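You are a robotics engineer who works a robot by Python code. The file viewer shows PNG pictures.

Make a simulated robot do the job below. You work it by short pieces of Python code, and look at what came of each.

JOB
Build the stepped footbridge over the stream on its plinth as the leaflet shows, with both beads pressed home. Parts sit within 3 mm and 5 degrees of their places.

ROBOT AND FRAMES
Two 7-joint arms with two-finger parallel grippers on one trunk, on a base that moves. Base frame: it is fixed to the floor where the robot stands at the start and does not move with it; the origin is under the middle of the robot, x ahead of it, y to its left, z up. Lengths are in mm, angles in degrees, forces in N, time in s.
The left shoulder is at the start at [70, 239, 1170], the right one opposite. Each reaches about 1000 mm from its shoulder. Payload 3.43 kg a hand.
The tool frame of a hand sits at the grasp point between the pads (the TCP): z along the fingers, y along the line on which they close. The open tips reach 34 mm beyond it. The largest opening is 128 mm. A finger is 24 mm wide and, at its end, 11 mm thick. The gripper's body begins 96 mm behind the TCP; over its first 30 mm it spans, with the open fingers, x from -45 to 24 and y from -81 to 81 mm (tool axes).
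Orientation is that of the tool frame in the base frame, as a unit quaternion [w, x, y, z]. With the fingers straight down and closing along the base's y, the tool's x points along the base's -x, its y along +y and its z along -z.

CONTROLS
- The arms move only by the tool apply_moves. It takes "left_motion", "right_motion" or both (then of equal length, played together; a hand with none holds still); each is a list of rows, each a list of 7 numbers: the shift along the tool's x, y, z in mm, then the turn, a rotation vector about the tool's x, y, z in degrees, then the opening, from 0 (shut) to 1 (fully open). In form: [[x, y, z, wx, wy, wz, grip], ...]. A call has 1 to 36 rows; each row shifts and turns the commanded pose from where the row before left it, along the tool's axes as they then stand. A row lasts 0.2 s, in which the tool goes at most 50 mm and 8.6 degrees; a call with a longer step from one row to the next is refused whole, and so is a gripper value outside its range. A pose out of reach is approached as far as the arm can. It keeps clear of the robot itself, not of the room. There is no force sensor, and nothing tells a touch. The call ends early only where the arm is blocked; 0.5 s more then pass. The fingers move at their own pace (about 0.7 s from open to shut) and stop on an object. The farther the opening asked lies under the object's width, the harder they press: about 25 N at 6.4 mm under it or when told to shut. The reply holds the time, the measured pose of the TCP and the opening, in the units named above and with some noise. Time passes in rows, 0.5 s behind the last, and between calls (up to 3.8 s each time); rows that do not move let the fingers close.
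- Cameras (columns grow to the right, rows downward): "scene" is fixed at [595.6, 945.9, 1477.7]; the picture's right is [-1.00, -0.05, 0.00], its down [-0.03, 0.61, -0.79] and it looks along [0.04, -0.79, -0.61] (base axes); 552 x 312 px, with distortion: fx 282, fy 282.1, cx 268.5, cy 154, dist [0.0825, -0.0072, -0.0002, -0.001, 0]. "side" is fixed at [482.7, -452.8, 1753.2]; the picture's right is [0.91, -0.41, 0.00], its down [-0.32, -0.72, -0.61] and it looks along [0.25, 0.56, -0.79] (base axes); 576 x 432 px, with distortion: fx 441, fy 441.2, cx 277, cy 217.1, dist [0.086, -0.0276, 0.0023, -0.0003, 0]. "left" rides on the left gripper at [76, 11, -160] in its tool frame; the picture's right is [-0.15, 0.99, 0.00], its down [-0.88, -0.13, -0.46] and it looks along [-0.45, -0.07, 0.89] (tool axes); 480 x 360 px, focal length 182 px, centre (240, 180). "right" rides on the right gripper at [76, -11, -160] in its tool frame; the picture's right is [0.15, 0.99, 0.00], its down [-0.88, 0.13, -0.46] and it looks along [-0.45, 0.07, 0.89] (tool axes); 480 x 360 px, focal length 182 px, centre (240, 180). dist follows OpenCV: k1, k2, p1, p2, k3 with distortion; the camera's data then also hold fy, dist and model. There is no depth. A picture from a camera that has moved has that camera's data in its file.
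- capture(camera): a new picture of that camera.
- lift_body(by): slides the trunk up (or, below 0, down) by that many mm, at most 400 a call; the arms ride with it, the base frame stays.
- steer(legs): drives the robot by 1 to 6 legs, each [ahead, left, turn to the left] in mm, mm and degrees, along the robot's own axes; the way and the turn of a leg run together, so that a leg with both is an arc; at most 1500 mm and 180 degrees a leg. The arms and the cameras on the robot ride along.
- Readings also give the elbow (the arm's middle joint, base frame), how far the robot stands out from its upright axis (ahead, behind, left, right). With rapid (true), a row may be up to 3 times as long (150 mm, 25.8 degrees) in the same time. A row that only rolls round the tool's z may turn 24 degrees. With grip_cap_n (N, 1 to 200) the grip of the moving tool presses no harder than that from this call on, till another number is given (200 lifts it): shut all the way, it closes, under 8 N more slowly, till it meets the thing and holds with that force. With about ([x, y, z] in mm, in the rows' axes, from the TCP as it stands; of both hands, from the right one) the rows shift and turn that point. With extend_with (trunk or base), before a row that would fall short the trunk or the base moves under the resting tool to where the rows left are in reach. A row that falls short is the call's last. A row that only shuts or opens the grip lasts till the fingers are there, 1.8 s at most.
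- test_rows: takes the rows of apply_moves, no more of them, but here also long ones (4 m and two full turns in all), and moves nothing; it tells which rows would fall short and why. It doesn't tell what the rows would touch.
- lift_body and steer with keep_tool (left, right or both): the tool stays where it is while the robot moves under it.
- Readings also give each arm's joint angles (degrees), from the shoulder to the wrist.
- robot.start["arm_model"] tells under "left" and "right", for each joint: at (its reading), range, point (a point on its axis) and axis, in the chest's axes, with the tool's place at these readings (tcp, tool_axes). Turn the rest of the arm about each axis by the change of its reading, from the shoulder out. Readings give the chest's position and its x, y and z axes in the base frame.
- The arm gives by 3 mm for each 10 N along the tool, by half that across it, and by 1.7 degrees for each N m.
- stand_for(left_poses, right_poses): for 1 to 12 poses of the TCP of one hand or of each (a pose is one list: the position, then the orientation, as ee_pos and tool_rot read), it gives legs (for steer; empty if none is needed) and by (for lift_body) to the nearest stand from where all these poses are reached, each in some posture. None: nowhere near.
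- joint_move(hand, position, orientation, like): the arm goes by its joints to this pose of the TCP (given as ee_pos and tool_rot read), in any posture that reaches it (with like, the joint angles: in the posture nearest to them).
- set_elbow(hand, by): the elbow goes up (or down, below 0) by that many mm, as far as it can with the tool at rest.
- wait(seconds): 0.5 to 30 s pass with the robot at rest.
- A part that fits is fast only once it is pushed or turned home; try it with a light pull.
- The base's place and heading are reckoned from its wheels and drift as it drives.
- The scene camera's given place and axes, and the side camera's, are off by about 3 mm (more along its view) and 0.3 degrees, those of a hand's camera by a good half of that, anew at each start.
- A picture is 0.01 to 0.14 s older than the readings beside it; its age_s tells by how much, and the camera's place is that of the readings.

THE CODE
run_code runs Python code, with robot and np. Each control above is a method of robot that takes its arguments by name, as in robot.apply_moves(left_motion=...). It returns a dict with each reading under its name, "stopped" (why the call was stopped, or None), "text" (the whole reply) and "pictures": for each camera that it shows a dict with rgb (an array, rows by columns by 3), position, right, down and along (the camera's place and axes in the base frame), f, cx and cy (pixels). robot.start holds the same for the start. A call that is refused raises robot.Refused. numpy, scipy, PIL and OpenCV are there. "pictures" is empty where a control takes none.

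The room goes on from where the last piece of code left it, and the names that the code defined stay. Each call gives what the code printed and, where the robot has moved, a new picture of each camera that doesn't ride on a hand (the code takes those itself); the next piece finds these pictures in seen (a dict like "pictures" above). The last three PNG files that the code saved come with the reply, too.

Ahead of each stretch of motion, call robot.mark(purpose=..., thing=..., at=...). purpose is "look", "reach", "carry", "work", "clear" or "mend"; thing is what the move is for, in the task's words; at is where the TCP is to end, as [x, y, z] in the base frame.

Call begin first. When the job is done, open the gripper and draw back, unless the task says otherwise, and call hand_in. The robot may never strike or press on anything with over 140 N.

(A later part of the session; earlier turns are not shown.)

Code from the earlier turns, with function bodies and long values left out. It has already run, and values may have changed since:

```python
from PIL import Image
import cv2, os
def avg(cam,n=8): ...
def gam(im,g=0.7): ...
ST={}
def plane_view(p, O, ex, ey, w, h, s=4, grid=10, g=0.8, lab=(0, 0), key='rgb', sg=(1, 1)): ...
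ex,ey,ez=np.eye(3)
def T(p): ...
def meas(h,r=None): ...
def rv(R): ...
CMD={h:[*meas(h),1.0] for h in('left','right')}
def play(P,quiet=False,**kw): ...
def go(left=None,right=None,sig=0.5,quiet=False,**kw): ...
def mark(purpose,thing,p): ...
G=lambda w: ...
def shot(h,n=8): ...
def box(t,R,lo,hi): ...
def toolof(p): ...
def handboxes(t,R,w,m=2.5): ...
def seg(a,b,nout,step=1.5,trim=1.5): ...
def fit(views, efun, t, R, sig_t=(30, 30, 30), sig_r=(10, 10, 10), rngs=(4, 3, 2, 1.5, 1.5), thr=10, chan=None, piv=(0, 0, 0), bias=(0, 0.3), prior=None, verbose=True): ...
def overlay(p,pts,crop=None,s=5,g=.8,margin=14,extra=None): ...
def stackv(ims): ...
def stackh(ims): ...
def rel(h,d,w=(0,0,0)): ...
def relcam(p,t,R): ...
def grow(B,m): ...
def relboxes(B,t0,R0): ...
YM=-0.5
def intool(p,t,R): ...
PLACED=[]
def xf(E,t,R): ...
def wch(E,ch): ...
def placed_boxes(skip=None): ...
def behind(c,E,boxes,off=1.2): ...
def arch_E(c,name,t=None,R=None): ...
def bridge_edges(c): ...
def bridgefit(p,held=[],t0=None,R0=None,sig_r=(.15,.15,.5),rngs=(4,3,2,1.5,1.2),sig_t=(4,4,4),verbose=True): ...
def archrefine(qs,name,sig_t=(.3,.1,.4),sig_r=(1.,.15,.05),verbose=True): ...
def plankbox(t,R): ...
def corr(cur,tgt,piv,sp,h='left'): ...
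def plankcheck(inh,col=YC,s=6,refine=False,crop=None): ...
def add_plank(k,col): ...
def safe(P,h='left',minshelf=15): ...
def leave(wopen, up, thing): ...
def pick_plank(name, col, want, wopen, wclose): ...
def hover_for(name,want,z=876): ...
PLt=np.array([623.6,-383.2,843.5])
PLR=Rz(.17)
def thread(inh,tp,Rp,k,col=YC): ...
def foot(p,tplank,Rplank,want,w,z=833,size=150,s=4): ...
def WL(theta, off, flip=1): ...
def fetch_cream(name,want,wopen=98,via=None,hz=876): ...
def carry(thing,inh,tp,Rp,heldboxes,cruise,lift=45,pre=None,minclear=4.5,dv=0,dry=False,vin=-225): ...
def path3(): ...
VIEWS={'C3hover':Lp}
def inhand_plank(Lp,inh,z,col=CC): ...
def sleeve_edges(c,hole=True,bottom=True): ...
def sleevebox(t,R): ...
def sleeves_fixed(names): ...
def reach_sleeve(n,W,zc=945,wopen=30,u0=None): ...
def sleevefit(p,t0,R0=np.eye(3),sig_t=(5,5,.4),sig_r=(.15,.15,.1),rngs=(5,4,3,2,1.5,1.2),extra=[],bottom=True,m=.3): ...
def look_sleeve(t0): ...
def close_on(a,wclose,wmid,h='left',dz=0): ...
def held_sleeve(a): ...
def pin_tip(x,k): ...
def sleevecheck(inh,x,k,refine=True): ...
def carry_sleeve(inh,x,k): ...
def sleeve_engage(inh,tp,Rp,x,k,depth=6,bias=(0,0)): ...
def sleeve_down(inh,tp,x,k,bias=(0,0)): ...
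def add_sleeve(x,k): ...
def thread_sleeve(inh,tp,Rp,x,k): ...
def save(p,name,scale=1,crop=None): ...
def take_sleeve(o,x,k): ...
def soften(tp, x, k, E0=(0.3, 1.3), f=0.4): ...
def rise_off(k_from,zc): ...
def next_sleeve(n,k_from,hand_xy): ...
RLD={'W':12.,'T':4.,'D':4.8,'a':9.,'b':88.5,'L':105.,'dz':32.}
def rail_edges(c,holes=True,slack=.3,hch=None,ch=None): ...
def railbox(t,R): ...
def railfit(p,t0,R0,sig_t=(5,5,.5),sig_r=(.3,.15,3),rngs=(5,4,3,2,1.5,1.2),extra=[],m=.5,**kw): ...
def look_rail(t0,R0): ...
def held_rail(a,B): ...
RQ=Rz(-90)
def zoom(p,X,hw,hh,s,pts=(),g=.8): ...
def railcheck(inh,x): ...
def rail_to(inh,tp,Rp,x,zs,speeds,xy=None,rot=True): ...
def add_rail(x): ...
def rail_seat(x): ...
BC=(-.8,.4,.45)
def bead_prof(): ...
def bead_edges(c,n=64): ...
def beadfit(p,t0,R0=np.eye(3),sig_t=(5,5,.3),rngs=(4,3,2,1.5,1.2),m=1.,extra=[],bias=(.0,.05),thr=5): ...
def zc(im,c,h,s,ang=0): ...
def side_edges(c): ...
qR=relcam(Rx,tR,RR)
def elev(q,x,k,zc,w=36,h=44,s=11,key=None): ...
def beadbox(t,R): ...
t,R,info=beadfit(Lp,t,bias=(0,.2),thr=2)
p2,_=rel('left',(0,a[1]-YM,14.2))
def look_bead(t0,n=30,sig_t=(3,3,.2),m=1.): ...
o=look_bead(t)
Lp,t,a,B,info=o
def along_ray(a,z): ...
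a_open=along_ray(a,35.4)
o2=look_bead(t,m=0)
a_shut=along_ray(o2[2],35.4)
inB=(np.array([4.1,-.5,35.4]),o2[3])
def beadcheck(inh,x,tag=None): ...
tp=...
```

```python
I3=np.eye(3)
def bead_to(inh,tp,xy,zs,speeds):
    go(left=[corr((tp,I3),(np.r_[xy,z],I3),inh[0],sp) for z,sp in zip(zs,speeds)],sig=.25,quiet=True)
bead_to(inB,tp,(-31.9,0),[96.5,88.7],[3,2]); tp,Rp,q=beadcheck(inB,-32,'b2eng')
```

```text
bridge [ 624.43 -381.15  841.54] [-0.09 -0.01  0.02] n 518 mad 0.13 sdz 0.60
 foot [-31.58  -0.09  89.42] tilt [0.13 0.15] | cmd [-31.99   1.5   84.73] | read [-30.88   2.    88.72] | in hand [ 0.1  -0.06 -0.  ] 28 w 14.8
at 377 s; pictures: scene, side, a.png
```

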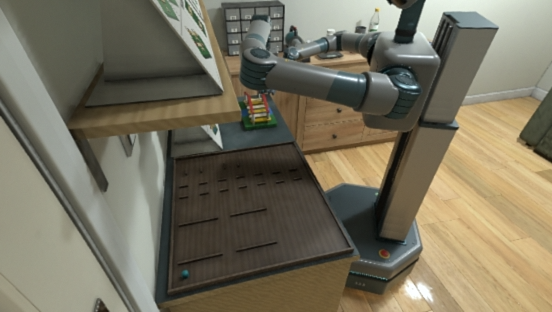

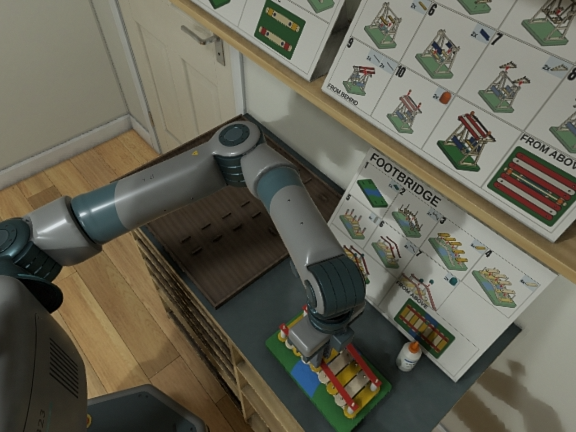

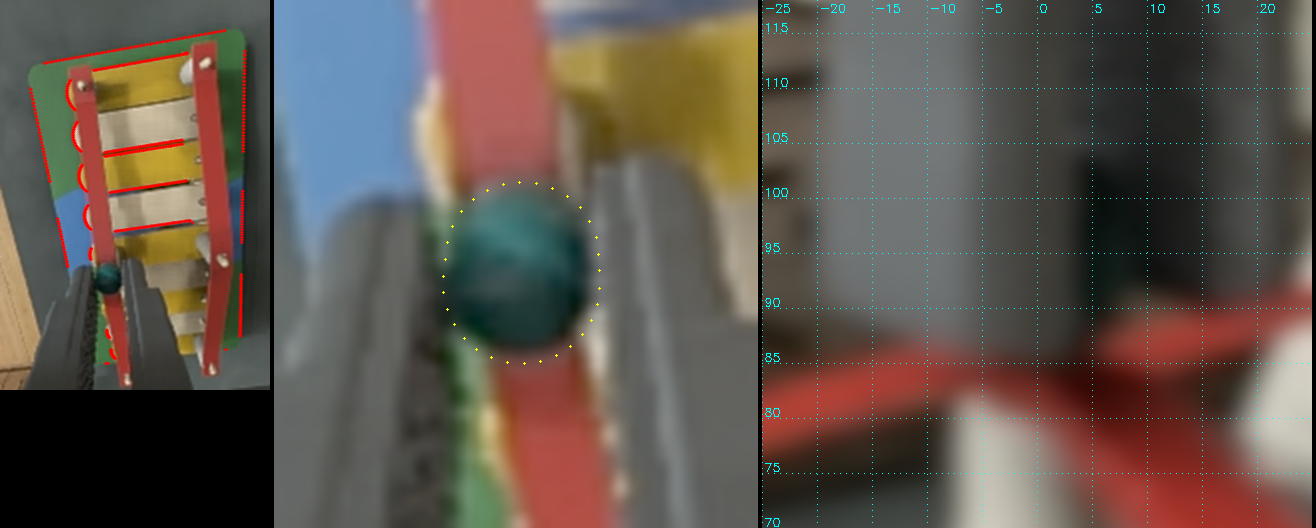

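```python
mark('work','teal bead',CMD['left'][0]-[0,0,4.7])
bead_to(inB,tp,tp[:2]*.6+np.array([-32,0])*.4,[84.7-7.5],[1.8]); tp,Rp,q=beadcheck(inB,-32,'b2press')
```

```text
bridge [ 623.74 -381.27  842.31] [-0.11 -0.02  0.06] n 514 mad 0.12 sdz 0.57
 foot [-31.76  -0.07  80.87] tilt [0.04 0.04] | cmd [-32.16   1.53  72.51] | read [-30.12   1.85  78.7 ] | in hand [-0.04  1.19  0.  ] 17 w 14.8
at 379 s; pictures: scene, side, a.png
```

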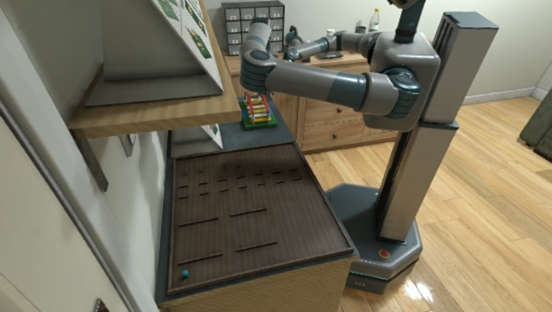

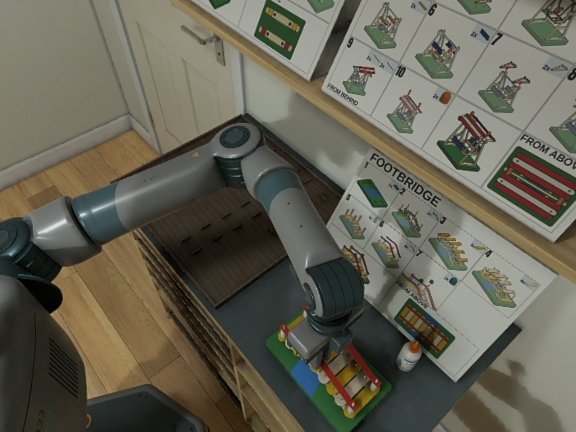

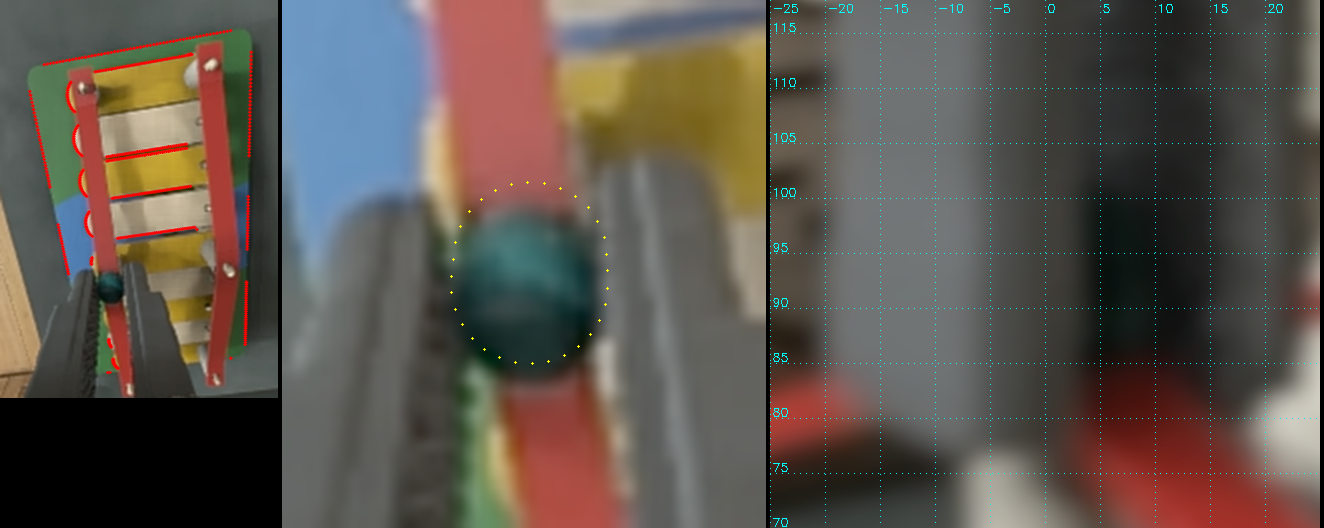

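```python
def bead_on_pin(q,x,z0=87,occ=None,thr=2,sxy=(.3,.05)):
    t,R,info=fit([(q,q['occ'][:len(handboxes(np.zeros(3),I3,20))] if occ is None else occ)],bead_edges,np.array([x,0,z0]),I3,sig_t=(sxy[0],sxy[1],8),sig_r=(.05,.05,.05),chan=BC,rngs=(3,2,1.5,1.2),bias=(0,.2),thr=thr,verbose=False)
    return t,info
ims=[]
for tag in('b2hover','b2eng','b2press'):
    Lh,q,qr,tp_=VIEWS[tag]; tb_,Rb_,_=q['info']; occ=relboxes(handboxes(*toolof(Lh),Lh['w'],0),tb_,Rb_)
    t,info=bead_on_pin(q,-32,tp_[2]+(5 if tag=='b2press' else 0),occ); print(tag,tp_,t,info['n'],info['mad'],info['bias'])
    o=np.array([-32,0,97.]); d=o-qr['position']; d[2]=0; d/=np.linalg.norm(d)
    ims.append(plane_view(qr,o,np.cross(d,ez),ez,40,50,12,5,.4,lab=(0,97)))
save(stackh(ims),'a.png')
```

```text
b2hover [-31.71   0.1  101.47] [-31.97  -0.   100.45] 27 0.07791905499309476 -0.045765963541655595
b2eng [-31.58  -0.09  89.42] [-31.96  -0.    89.17] 33 0.14180885418199127 -0.019148535130279223
b2press [-31.76  -0.07  80.87] [-32.03  -0.    88.  ] 29 0.10907802936016084 -0.03164735551171085
at 379 s; pictures: a.png
```

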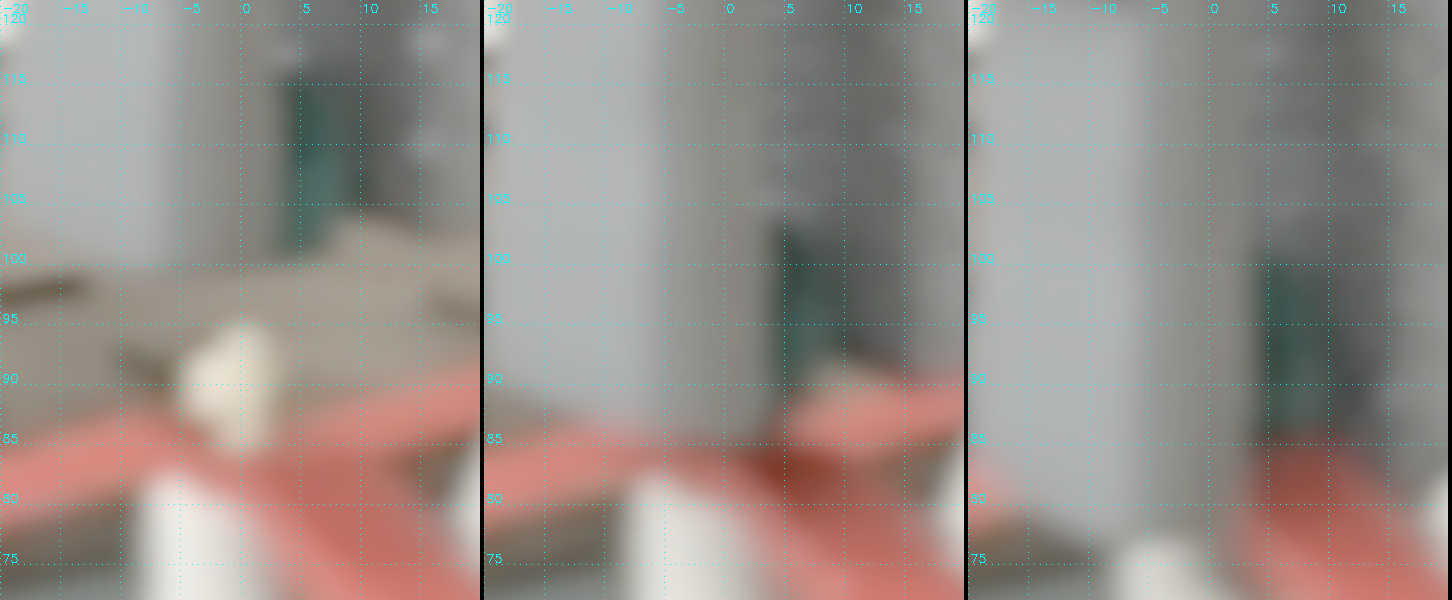

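```python
def teal_top(qr,x,zc=97):
    o=np.array([x,0,zc]); d=o-qr['position']; d[2]=0; d/=np.linalg.norm(d)
    return plane_view(qr,o,np.cross(d,ez),ez,40,50,12,5,.6,lab=(0,zc))
def tipcheck(x,tag,z0=86):
    Lh=shot('left',20); tt,Rt=toolof(Lh); q=bridgefit(Lh,[],verbose=False); tb_,Rb_,ib=q['info']
    TIP=np.array([0,YM,34.]); tip=Rb_.T@(tt+Rt@TIP-tb_); cp=PLR.T@(CMD['left'][0]+CMD['left'][1]@TIP-PLt); mp=PLR.T@(meas('left')[0]+meas('left')[1]@TIP-PLt)
    print('bridge',tb_,rv(Rb_),'n',ib['n'],'mad %.2f'%ib['mad'],'| tips',tip,'cmd',cp,'read',mp,'w',ST['left_width'])
    Rx=shot('right',24); qr=dict(qR); qr['rgb']=Rx['rgb']; VIEWS[tag]=(Lh,q,qr,tip)
    save(stackh([zoom(q,np.array([x,0,94.]),24,27,11,g=.6),teal_top(qr,x),cv2.resize(gam(Rx['rgb'],.8)[0:150,170:335],None,fx=4,fy=4,interpolation=cv2.INTER_CUBIC)]),'a.png'); return tip,q,qr
p,R,_=CMD['left']; mark('work','teal bead',p+[0,4,31])
L=[(p+[0,0,2.5],R,G(23)),(p+[0,0,4.5],R,G(23)),(p+[0,.3,10],R,G(23)),(p+[0,1.8,20],R,G(23)),(p+[0,3.4,28],R,G(23)),(p+[0,4,31],R,G(23)),(p+[0,4,31],R,G(12)),(p+[0,4,31],R,0.)]
play({'left':L}); tip,q,qr=tipcheck(-32,'n_before')
```

```text
left t 381.6 n 8 cmd [ 592.2  -381.86  982.41] meas-cmd [2.53 0.72 1.99] rot [ 0.15  0.16 -0.11] w 0.1 elbow [ 672.  -52. 1177.] q [102.4, 14.6, -84.6, 96.5, 103.3, -96.7, 19.5] chest z 1080.9
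bridge [ 623.83 -380.34  842.09] [-0.05 -0.05  0.15] n 518 mad 0.13 | tips [-31.54   0.19 109.48] cmd [-32.13   1.43 104.91] read [-29.69   2.24 106.91] w 0.1
at 382 s; pictures: scene, side, a.png
```

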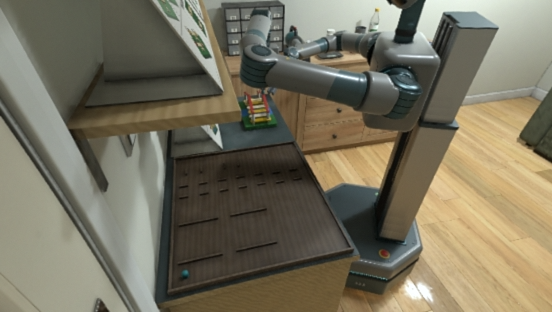

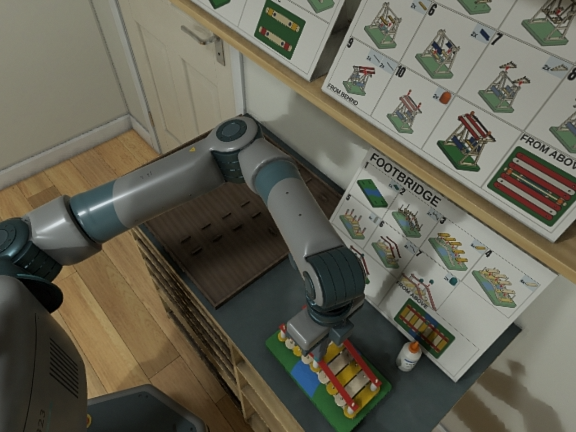

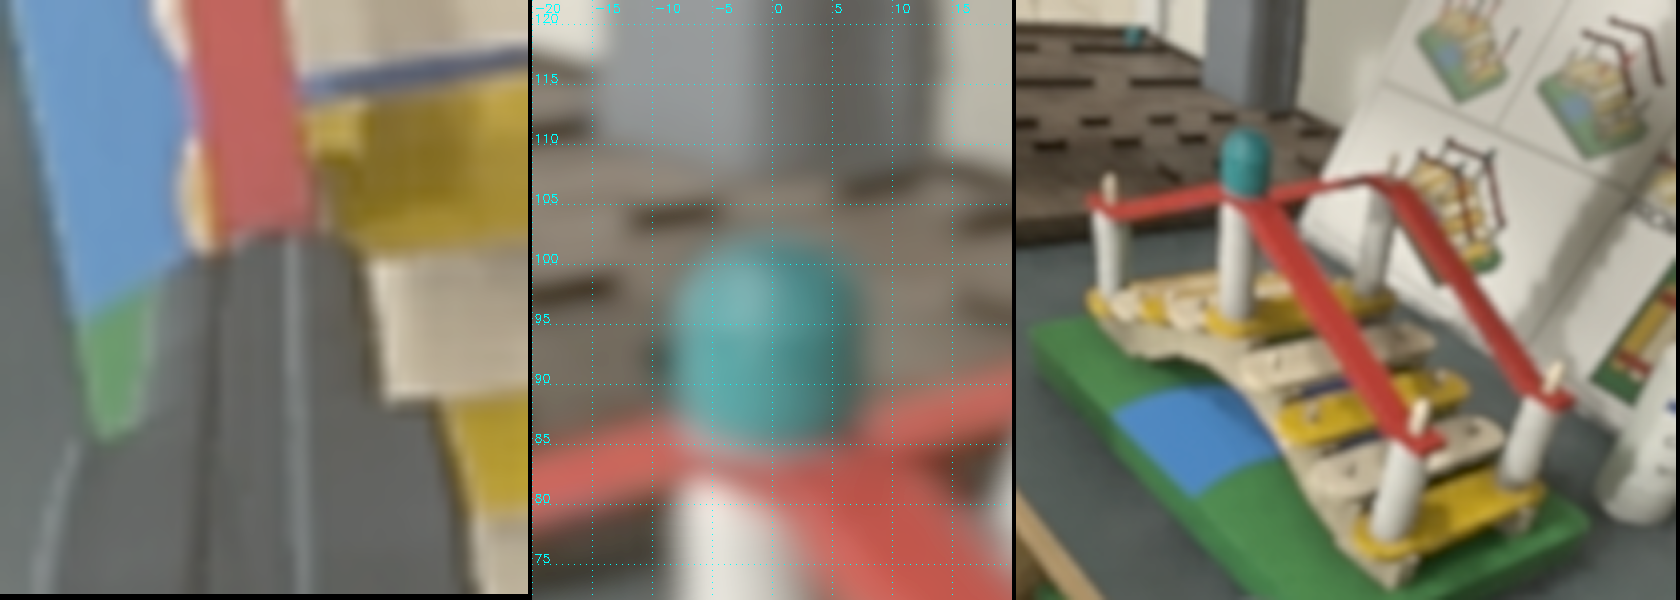

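```python
def bead_side(qr,x,z0=86.,top_only=False):
    def ef(c):
        E=bead_edges(c); return E[E[:,8]>-.3] if top_only else E
    t,R,info=fit([(qr,[])],ef,np.array([x,0,z0]),I3,sig_t=(1,1,4),sig_r=(.05,.05,.05),chan=BC,rngs=(2.5,2,1.5),bias=(0,.1),thr=3,verbose=False)
    print('  bead foot',t,'n',info['n'],'mad %.2f b %.2f'%(info['mad'],info['bias'])); return t
zb0=bead_side(qr,-32); bead_side(qr,-32,top_only=True)
def press(tip,ztop,over,x):
    p=CMD['left'][0]; dxy=PLR@np.r_[(np.array([x,0])-tip[:2])*.7,0]; gap=tip[2]-ztop
    mark('work','teal bead',p+dxy-[0,0,gap+1.5])
    go(left=[(p+dxy-[0,0,gap-1.5],None,0.,3),(p+dxy-[0,0,gap+over],None,0.,2.2)],sig=.25,quiet=True); return p+dxy
p_up=press(tip,102.5,12,-32); tipL,qL,qrL=tipcheck(-32,'n_load'); imL=np.array(Image.open('a.png'))
go(left=[(p_up,None,0.,6)],sig=.3,quiet=True); tip,q,qr=tipcheck(-32,'n_after'); bead_side(qr,-32); bead_side(qr,-32,top_only=True)
save(imL,'b.png')
```

```text
bead foot [-32.     0.04  88.02] n 10 mad 0.43 b -0.00
  bead foot [-32.   0.  86.] n 0 mad nan b 0.00
bridge [ 623.35 -381.76  842.87] [ 0.04 -0.08  0.12] n 474 mad 0.12 | tips [-32.05  -0.11 101.7 ] cmd [-32.45   1.3   85.93] read [-30.08   1.15  99.1 ] w 0.1
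bridge [ 624.31 -381.22  841.81] [-0.06 -0.05  0.23] n 515 mad 0.11 | tips [-31.25   0.09 109.22] cmd [-32.45   1.3  104.91] read [-30.62   2.79 107.21] w 0.1
  bead foot [-32.     0.04  88.02] n 10 mad 0.43 b -0.00
  bead foot [-32.   0.  86.] n 0 mad nan b 0.00
at 385 s; pictures: scene, side, a.png, b.png
```

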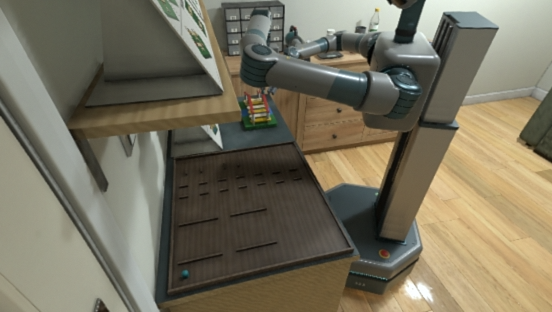

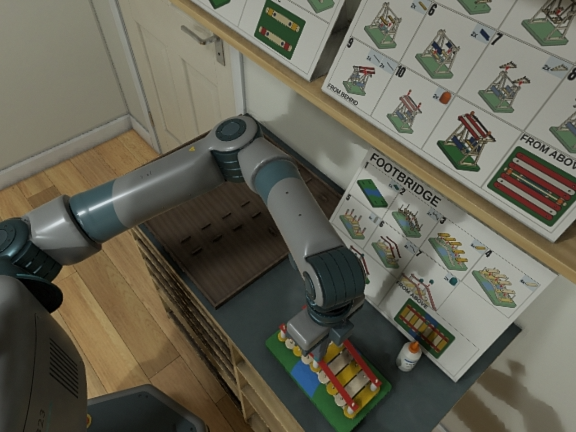

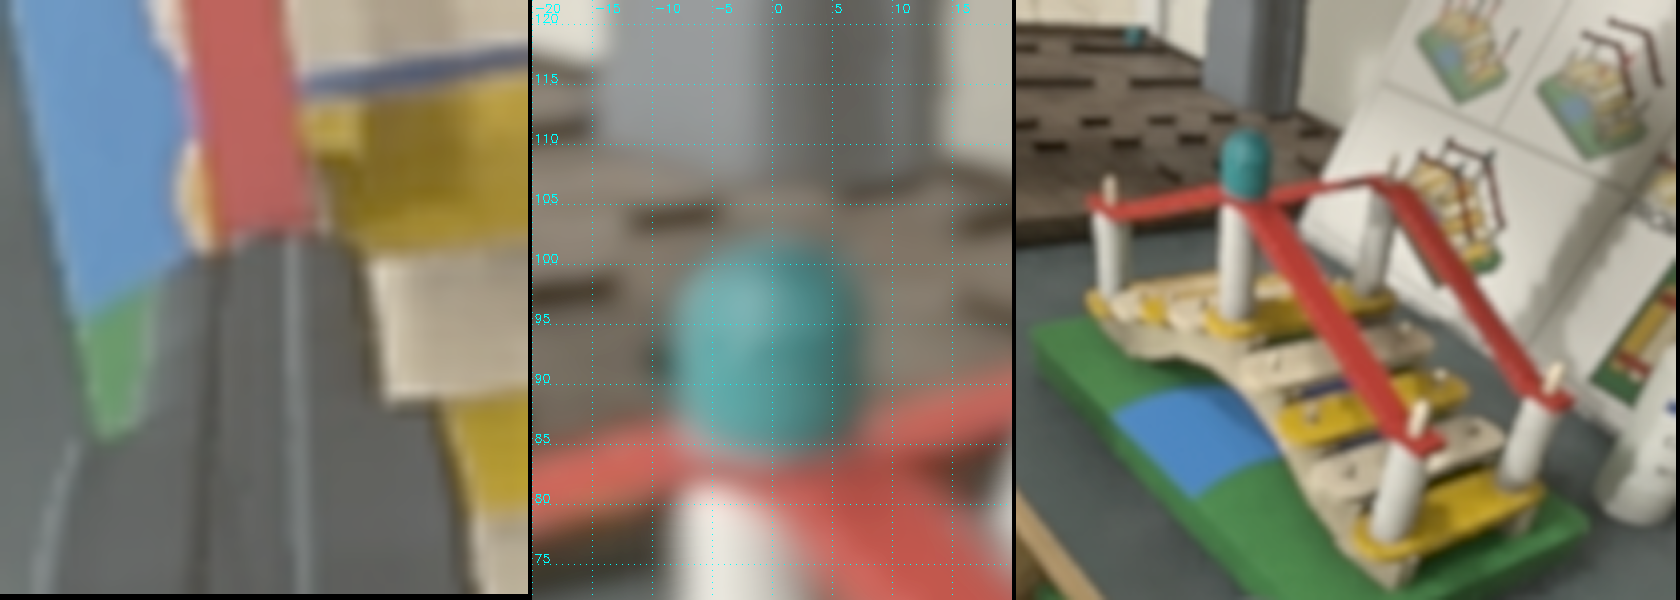

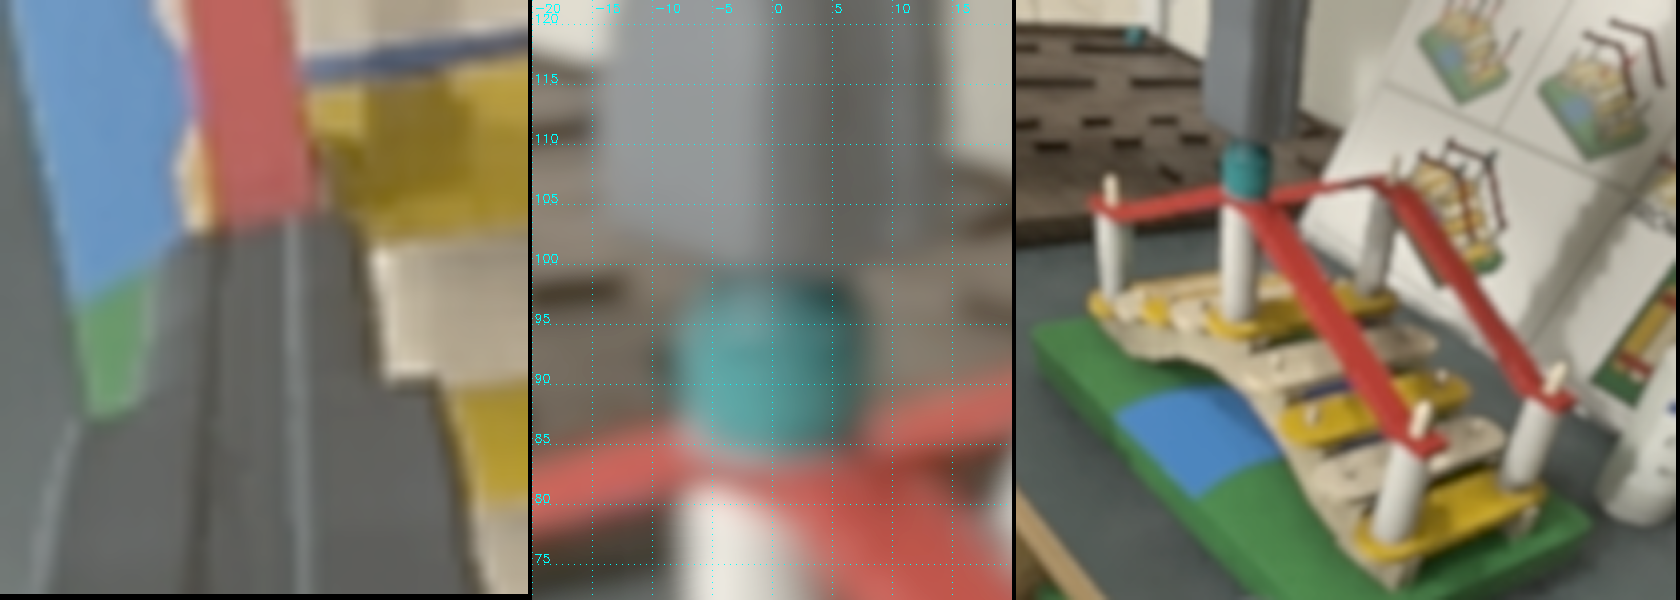

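```python
print(qR.keys())
def fresh(q): return {k:v for k,v in q.items() if k in('rgb','position','right','down','along','f','cx','cy','fy','dist')}
def rail_side(q,x,z0=85.):
    def ef(c):
        w=6.; a,b,L,dz=RLD['a'],RLD['b'],RLD['L'],RLD['dz']
        return np.r_[seg((a,w,0),(b,w,-dz),(0,1,0),1.5,3),seg((-a,w,0),(-b,w,-dz),(-.37,0,.93),1.5,3)]
    return fit([(q,[])],ef,np.array([x,0,z0]),RQ,sig_t=(.1,.1,3),sig_r=(.05,.05,.05),chan=(.35,-.9,0),rngs=(2,1.5,1.2),bias=(0,.02),thr=3,verbose=False)
ims=[]
for tag in('b2hover','n_before','n_load','n_after'):
    q_=fresh(VIEWS[tag][2])
    t,R,info=fit([(q_,[box(np.array([-32,0,85.]),I3,(-30,-16,-8),(30,16,150))])],side_edges,np.zeros(3),I3,sig_t=(1,1,1),sig_r=(.1,.1,.1),rngs=(2,1.5,1.2),bias=(.05,.2),thr=4,verbose=False)
    q2=fresh(relcam(q_,t,R)); print(tag,'bridge',t,rv(R),info['n'],'%.2f'%info['mad'])
    tr,_,ir=rail_side(q2,-32); print('  rail',tr,ir['n'],'%.2f'%ir['mad'])
    if tag!='b2hover': bead_side(q2,-32); bead_side(q2,-32,top_only=True)
    o=np.array([-32,0,91.]); d=o-q2['position']; d[2]=0; d/=np.linalg.norm(d)
    ims.append(plane_view(q2,o,np.cross(d,ez),ez,30,34,14,5,.8,lab=(0,91)))
save(stackh(ims),'a.png')
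```

```text
dict_keys(['position', 'right', 'down', 'along', 'f', 'cx', 'cy', 'age_s', 'rgb', 'f32', 'hand', 'cmd', 'meas', 'w', 't', '_spl'])
Traceback (most recent call last):
  File "code163", line 12, in <module>
    t,R,info=fit([(q_,[box(np.array([-32,0,85.]),I3,(-30,-16,-8),(30,16,150))])],side_edges,np.zeros(3),I3,sig_t=(1,1,1),sig_r=(.1,.1,.1),rngs=(2,1.5,1.2),bias=(.05,.2),thr=4,verbose=False)
             ~~~^^^^^^^^^^^^^^^^^^^^^^^^^^^^^^^^^^^^^^^^^^^^^^^^^^^^^^^^^^^^^^^^^^^^^^^^^^^^^^^^^^^^^^^^^^^^^^^^^^^^^^^^^^^^^^^^^^^^^^^^^^^^^^^^^^^^^^^^^^^^^^^^^^^^^^^^^^^^^^^^^^^^^^^^^^^^^
KeyError: 'f32'
at 385 s; pictures: none, as the robot has not moved
```

```python
print(qR['f32'].dtype,qR['f32'].shape,qR['f32'].max(),np.abs(qR['f32']-qR['rgb']).max())
def fresh(q):
    r={k:v for k,v in q.items() if k in('rgb','position','right','down','along','f','cx','cy','fy','dist')}; r['f32']=r['rgb'].astype(np.float32); return r
def side_report(tags,x):
    ims=[]
    for tag in tags:
        q_=fresh(VIEWS[tag][2])
        t,R,info=fit([(q_,[box(np.array([x,0,85.]),I3,(-30,-16,-8),(30,16,150))])],side_edges,np.zeros(3),I3,sig_t=(1,1,1),sig_r=(.1,.1,.1),rngs=(2,1.5,1.2),bias=(.05,.2),thr=4,verbose=False)
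        q2=fresh(relcam(q_,t,R)); print(tag,'bridge',t,rv(R),info['n'],'%.2f'%info['mad'])
        tr,_,ir=rail_side(q2,x); print('  rail',tr,ir['n'],'%.2f'%ir['mad'])
        if 'hover' not in tag: bead_side(q2,x); bead_side(q2,x,top_only=True)
        o=np.array([x,0,91.]); d=o-q2['position']; d[2]=0; d/=np.linalg.norm(d)
        ims.append(plane_view(q2,o,np.cross(d,ez),ez,30,34,14,5,.8,lab=(0,91)))
    save(stackh(ims),'a.png')
side_report(('b2hover','n_before','n_load','n_after'),-32)
```

```text
float32 (360, 480, 3) 255.0 0.5
b2hover bridge [-0.12 -0.03  0.14] [-0.02 -0.01  0.02] 396 0.14
  rail [-32.01   0.01  84.69] 60 0.12
n_before bridge [-0.1   0.    0.13] [-0.02 -0.01  0.03] 393 0.14
  rail [-32.     0.    84.59] 52 0.12
  bead foot [-31.9    0.12  86.17] n 64 mad 0.25 b -0.05
  bead foot [-32.01   0.04  85.65] n 46 mad 0.09 b -0.01
n_load bridge [ 0.44 -0.55 -0.25] [-0.02 -0.02  0.02] 397 0.15
  rail [-32.01   0.01  84.59] 67 0.25
  bead foot [-32.13   0.17  86.2 ] n 46 mad 0.33 b -0.02
  bead foot [-32.43   0.29  83.09] n 42 mad 0.46 b -0.02
n_after bridge [-0.16 -0.05 -0.15] [-0.02 -0.    0.02] 398 0.14
  rail [-32.01   0.01  84.76] 70 0.24
  bead foot [-31.88   0.09  85.94] n 64 mad 0.27 b -0.05
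  bead foot [-31.98   0.03  85.58] n 46 mad 0.07 b -0.02
at 385 s; pictures: a.png
```

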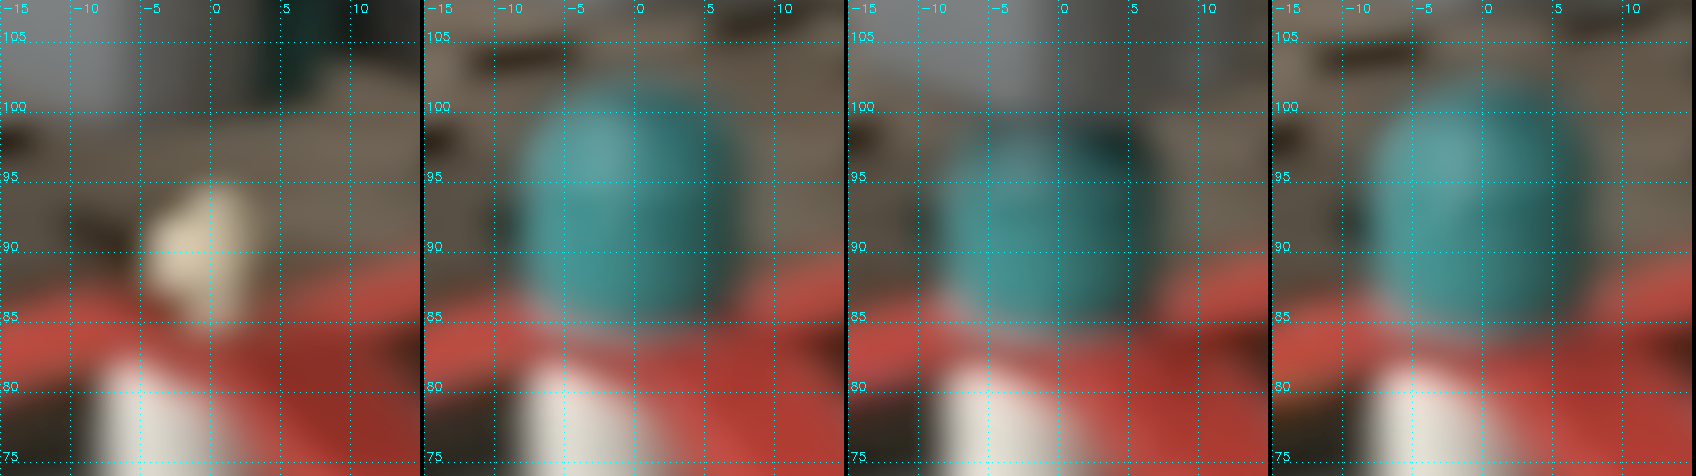

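```python
p,R,_=CMD['left']; d=PLR@np.array([-32-tip[0]+.3,0-tip[1],88-tip[2]]); pg=p+d
mark('work','teal bead',pg)
L=[(p,R,G(24)),(p+d*.1,R,G(24)),(p+d*.45,R,G(24)),(p+d*.85,R,G(24)),(pg,R,G(24)),(pg,R,G(13.2))]
r=play({'left':L}); tipA,qA,qrA=tipcheck(-32,'n_grip'); imA=np.array(Image.open('a.png'))
go(left=[(pg+[0,0,2.6],None,None,1.3)],sig=.2,quiet=True); tipB,qB,qrB=tipcheck(-32,'n_pull'); imB=np.array(Image.open('a.png'))
def wide(qr,x): 
    o=np.array([x,0,55.]); d=o-qr['position']; d[2]=0; d/=np.linalg.norm(d)
    return plane_view(qr,o,np.cross(d,ez),ez,70,110,7,10,.8,lab=(0,55))
for tg in('n_after','n_grip','n_pull'):
    q_=fresh(VIEWS[tg][2]); tr,_,ir=rail_side(q_,-32); print(tg,'rail',tr,ir['n'],'%.2f'%ir['mad'])
save(stackh([wide(VIEWS[tg][2],-32) for tg in('n_after','n_grip','n_pull')]),'b.png'); save(stackv([imA,imB]),'a.png')
```

```text
left t 387.3 n 6 cmd [ 591.43 -382.09  961.19] meas-cmd [2.14 1.6  3.01] rot [-0.24  0.3  -0.01] w 15.4 elbow [ 677.  -52. 1166.] q [100.9, 15.0, -85.8, 97.7, 101.8, -94.9, 19.9] chest z 1081.1
bridge [ 623.03 -381.25  842.65] [-0.02 -0.08  0.04] n 471 mad 0.12 | tips [-31.74   0.6   87.1 ] cmd [-32.9    1.21  83.69] read [-30.93   2.66  86.71] w 15.4
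bridge [ 624.62 -382.88  844.75] [-0.04 -0.1   0.16] n 471 mad 0.13 | tips [-31.73   0.53  87.89] cmd [-32.9    1.21  86.29] read [-30.72   1.66  87.31] w 15.4
n_after rail [-32.01   0.    84.43] 63 0.19
n_grip rail [-32.     0.    84.73] 57 0.10
n_pull rail [-32.     0.    87.21] 72 0.19
at 388 s; pictures: scene, side, b.png, a.png
```

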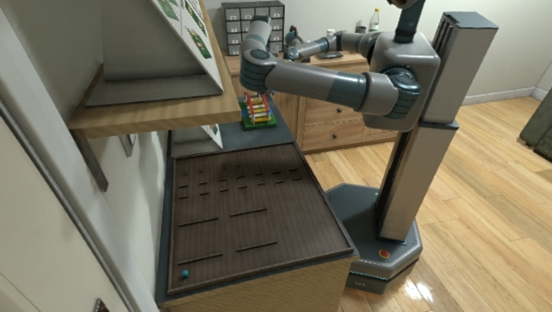

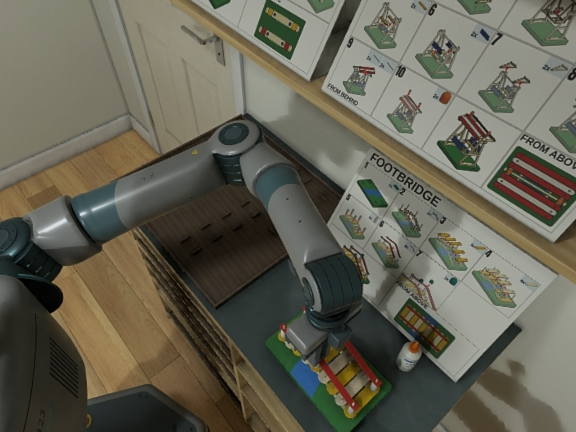

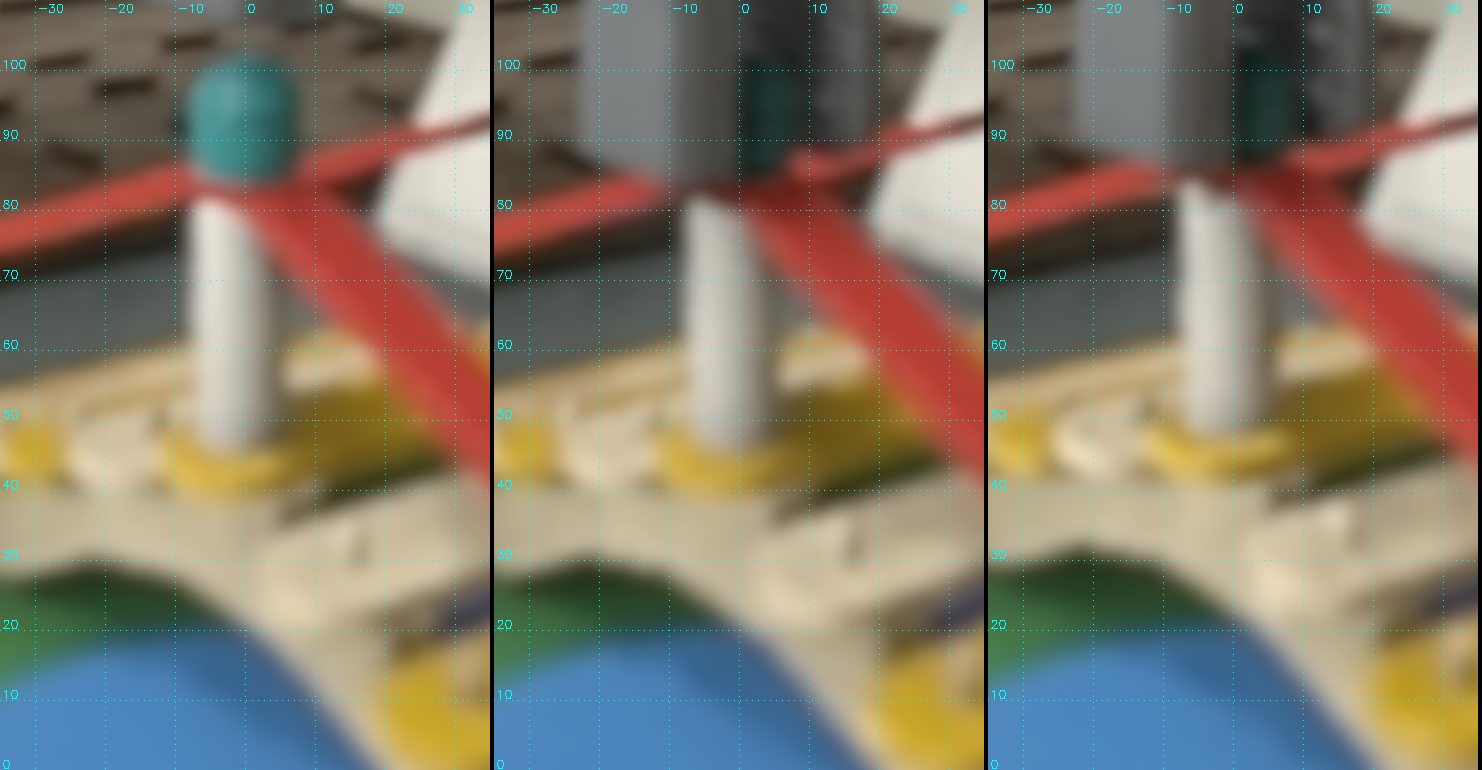

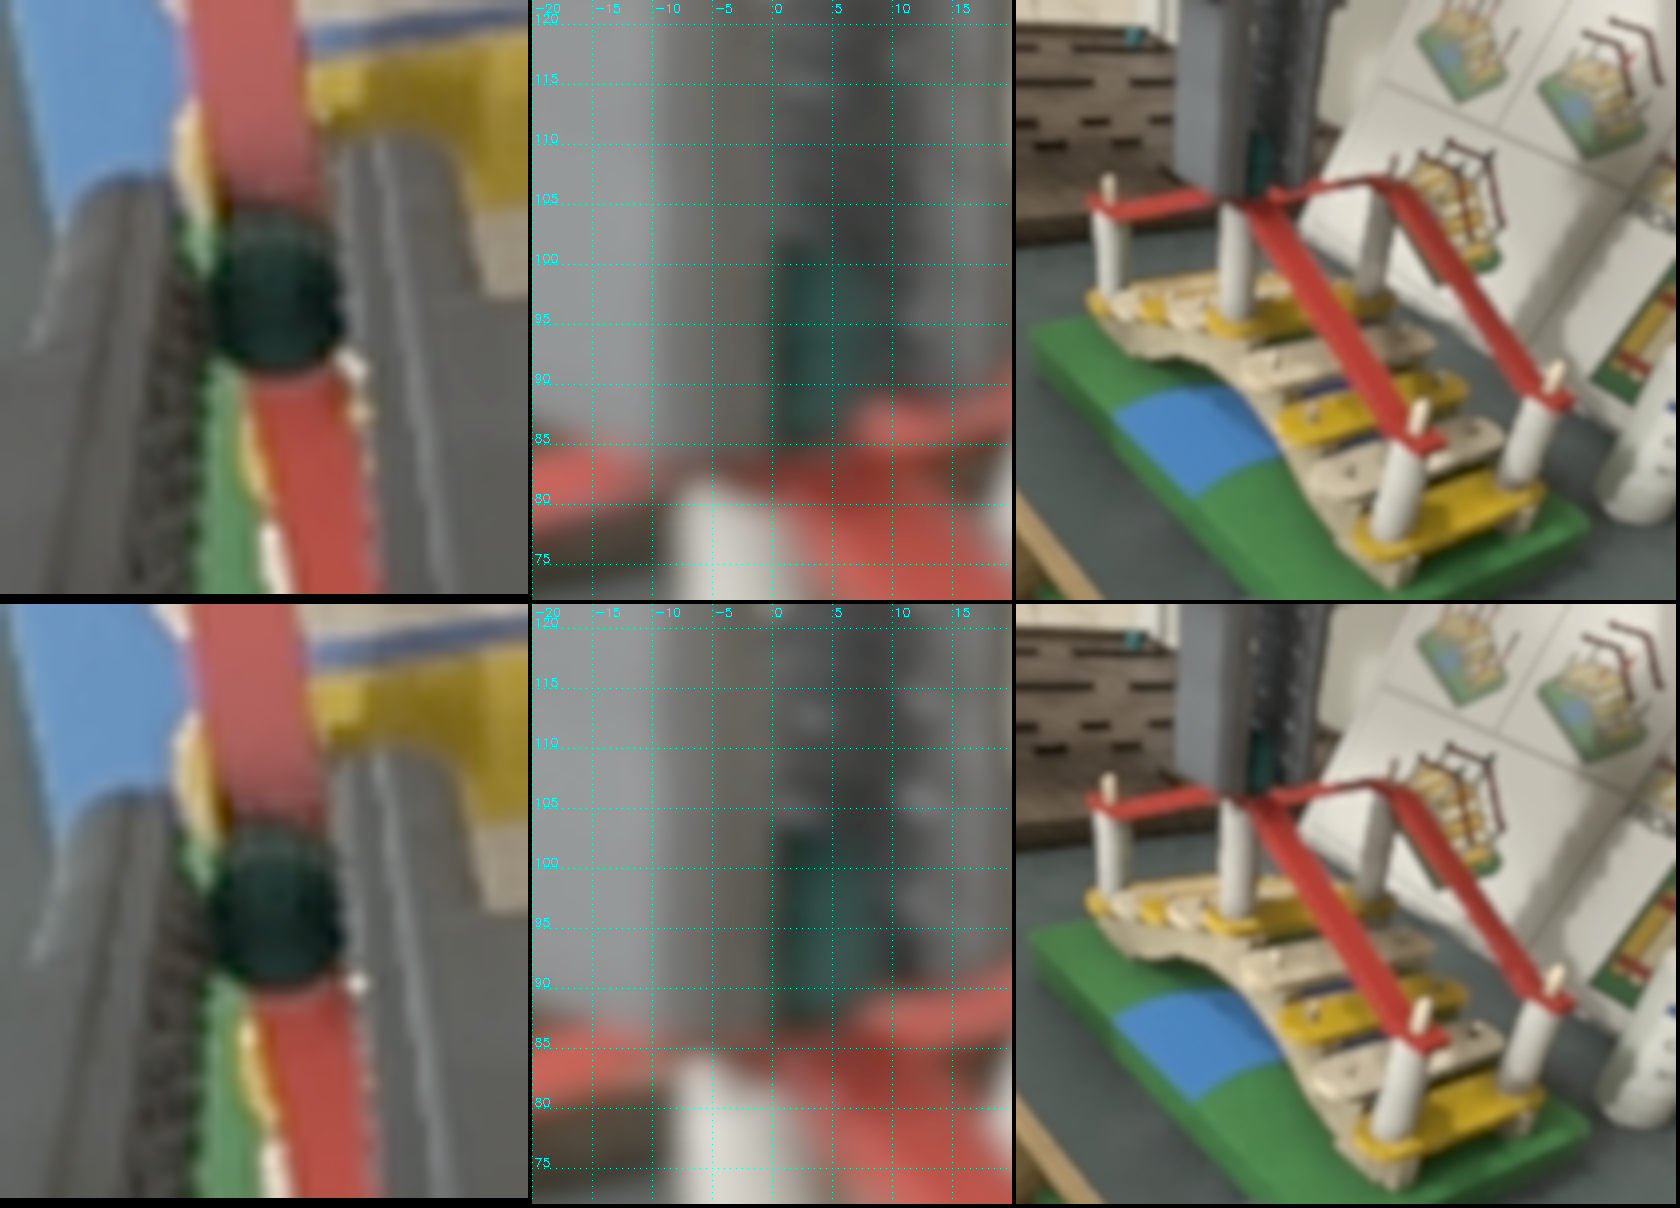

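```python
go(left=[(pg+[0,0,-.6],None,None,1.3)],sig=.2,quiet=True)
mark('clear','teal bead',pg+[0,0,26]); go(left=[(pg+[0,0,-.2],None,G(28),3)],sig=.1,quiet=True)
PLACED.append(dict(name='bead-32',t=np.array([-32,0,85.8]),R=I3,boxes=beadbox(np.array([-32,0,85.8]),I3),edges=None,col=BC))
tip,q,qr=tipcheck(-32,'n_rel'); tr,_,ir=rail_side(fresh(qr),-32); print('rail',tr)
C=T(avg('scene',16)); S=T(avg('side',16))
save(stackh([plane_view(C,[1005,300,1120],-ey,ez,260,320,2.5,20,.7,lab=(300,1120),sg=(-1,1)),cv2.resize(gam(C['rgb'],.7)[100:230,50:180],None,fx=6,fy=6,interpolation=cv2.INTER_CUBIC)]),'b.png')
t,R,info=beadfit(C,np.array([944,333,826.5]),rngs=(3,2,2),bias=(0,.2)); print('bead 1',t,info['n'],info['mad'])
```

```text
bridge [ 623.08 -382.36  843.95] [-0.   -0.04  0.01] n 490 mad 0.14 | tips [-31.42  -0.1   85.57] cmd [-32.9    1.21  83.49] read [-30.24   1.52  84.91] w 28.1
rail [-32.    0.   84.9]
bead 1 [944.06 332.93 826.5 ] 49 0.08029194772541526
at 390 s; pictures: scene, side, a.png, b.png
```

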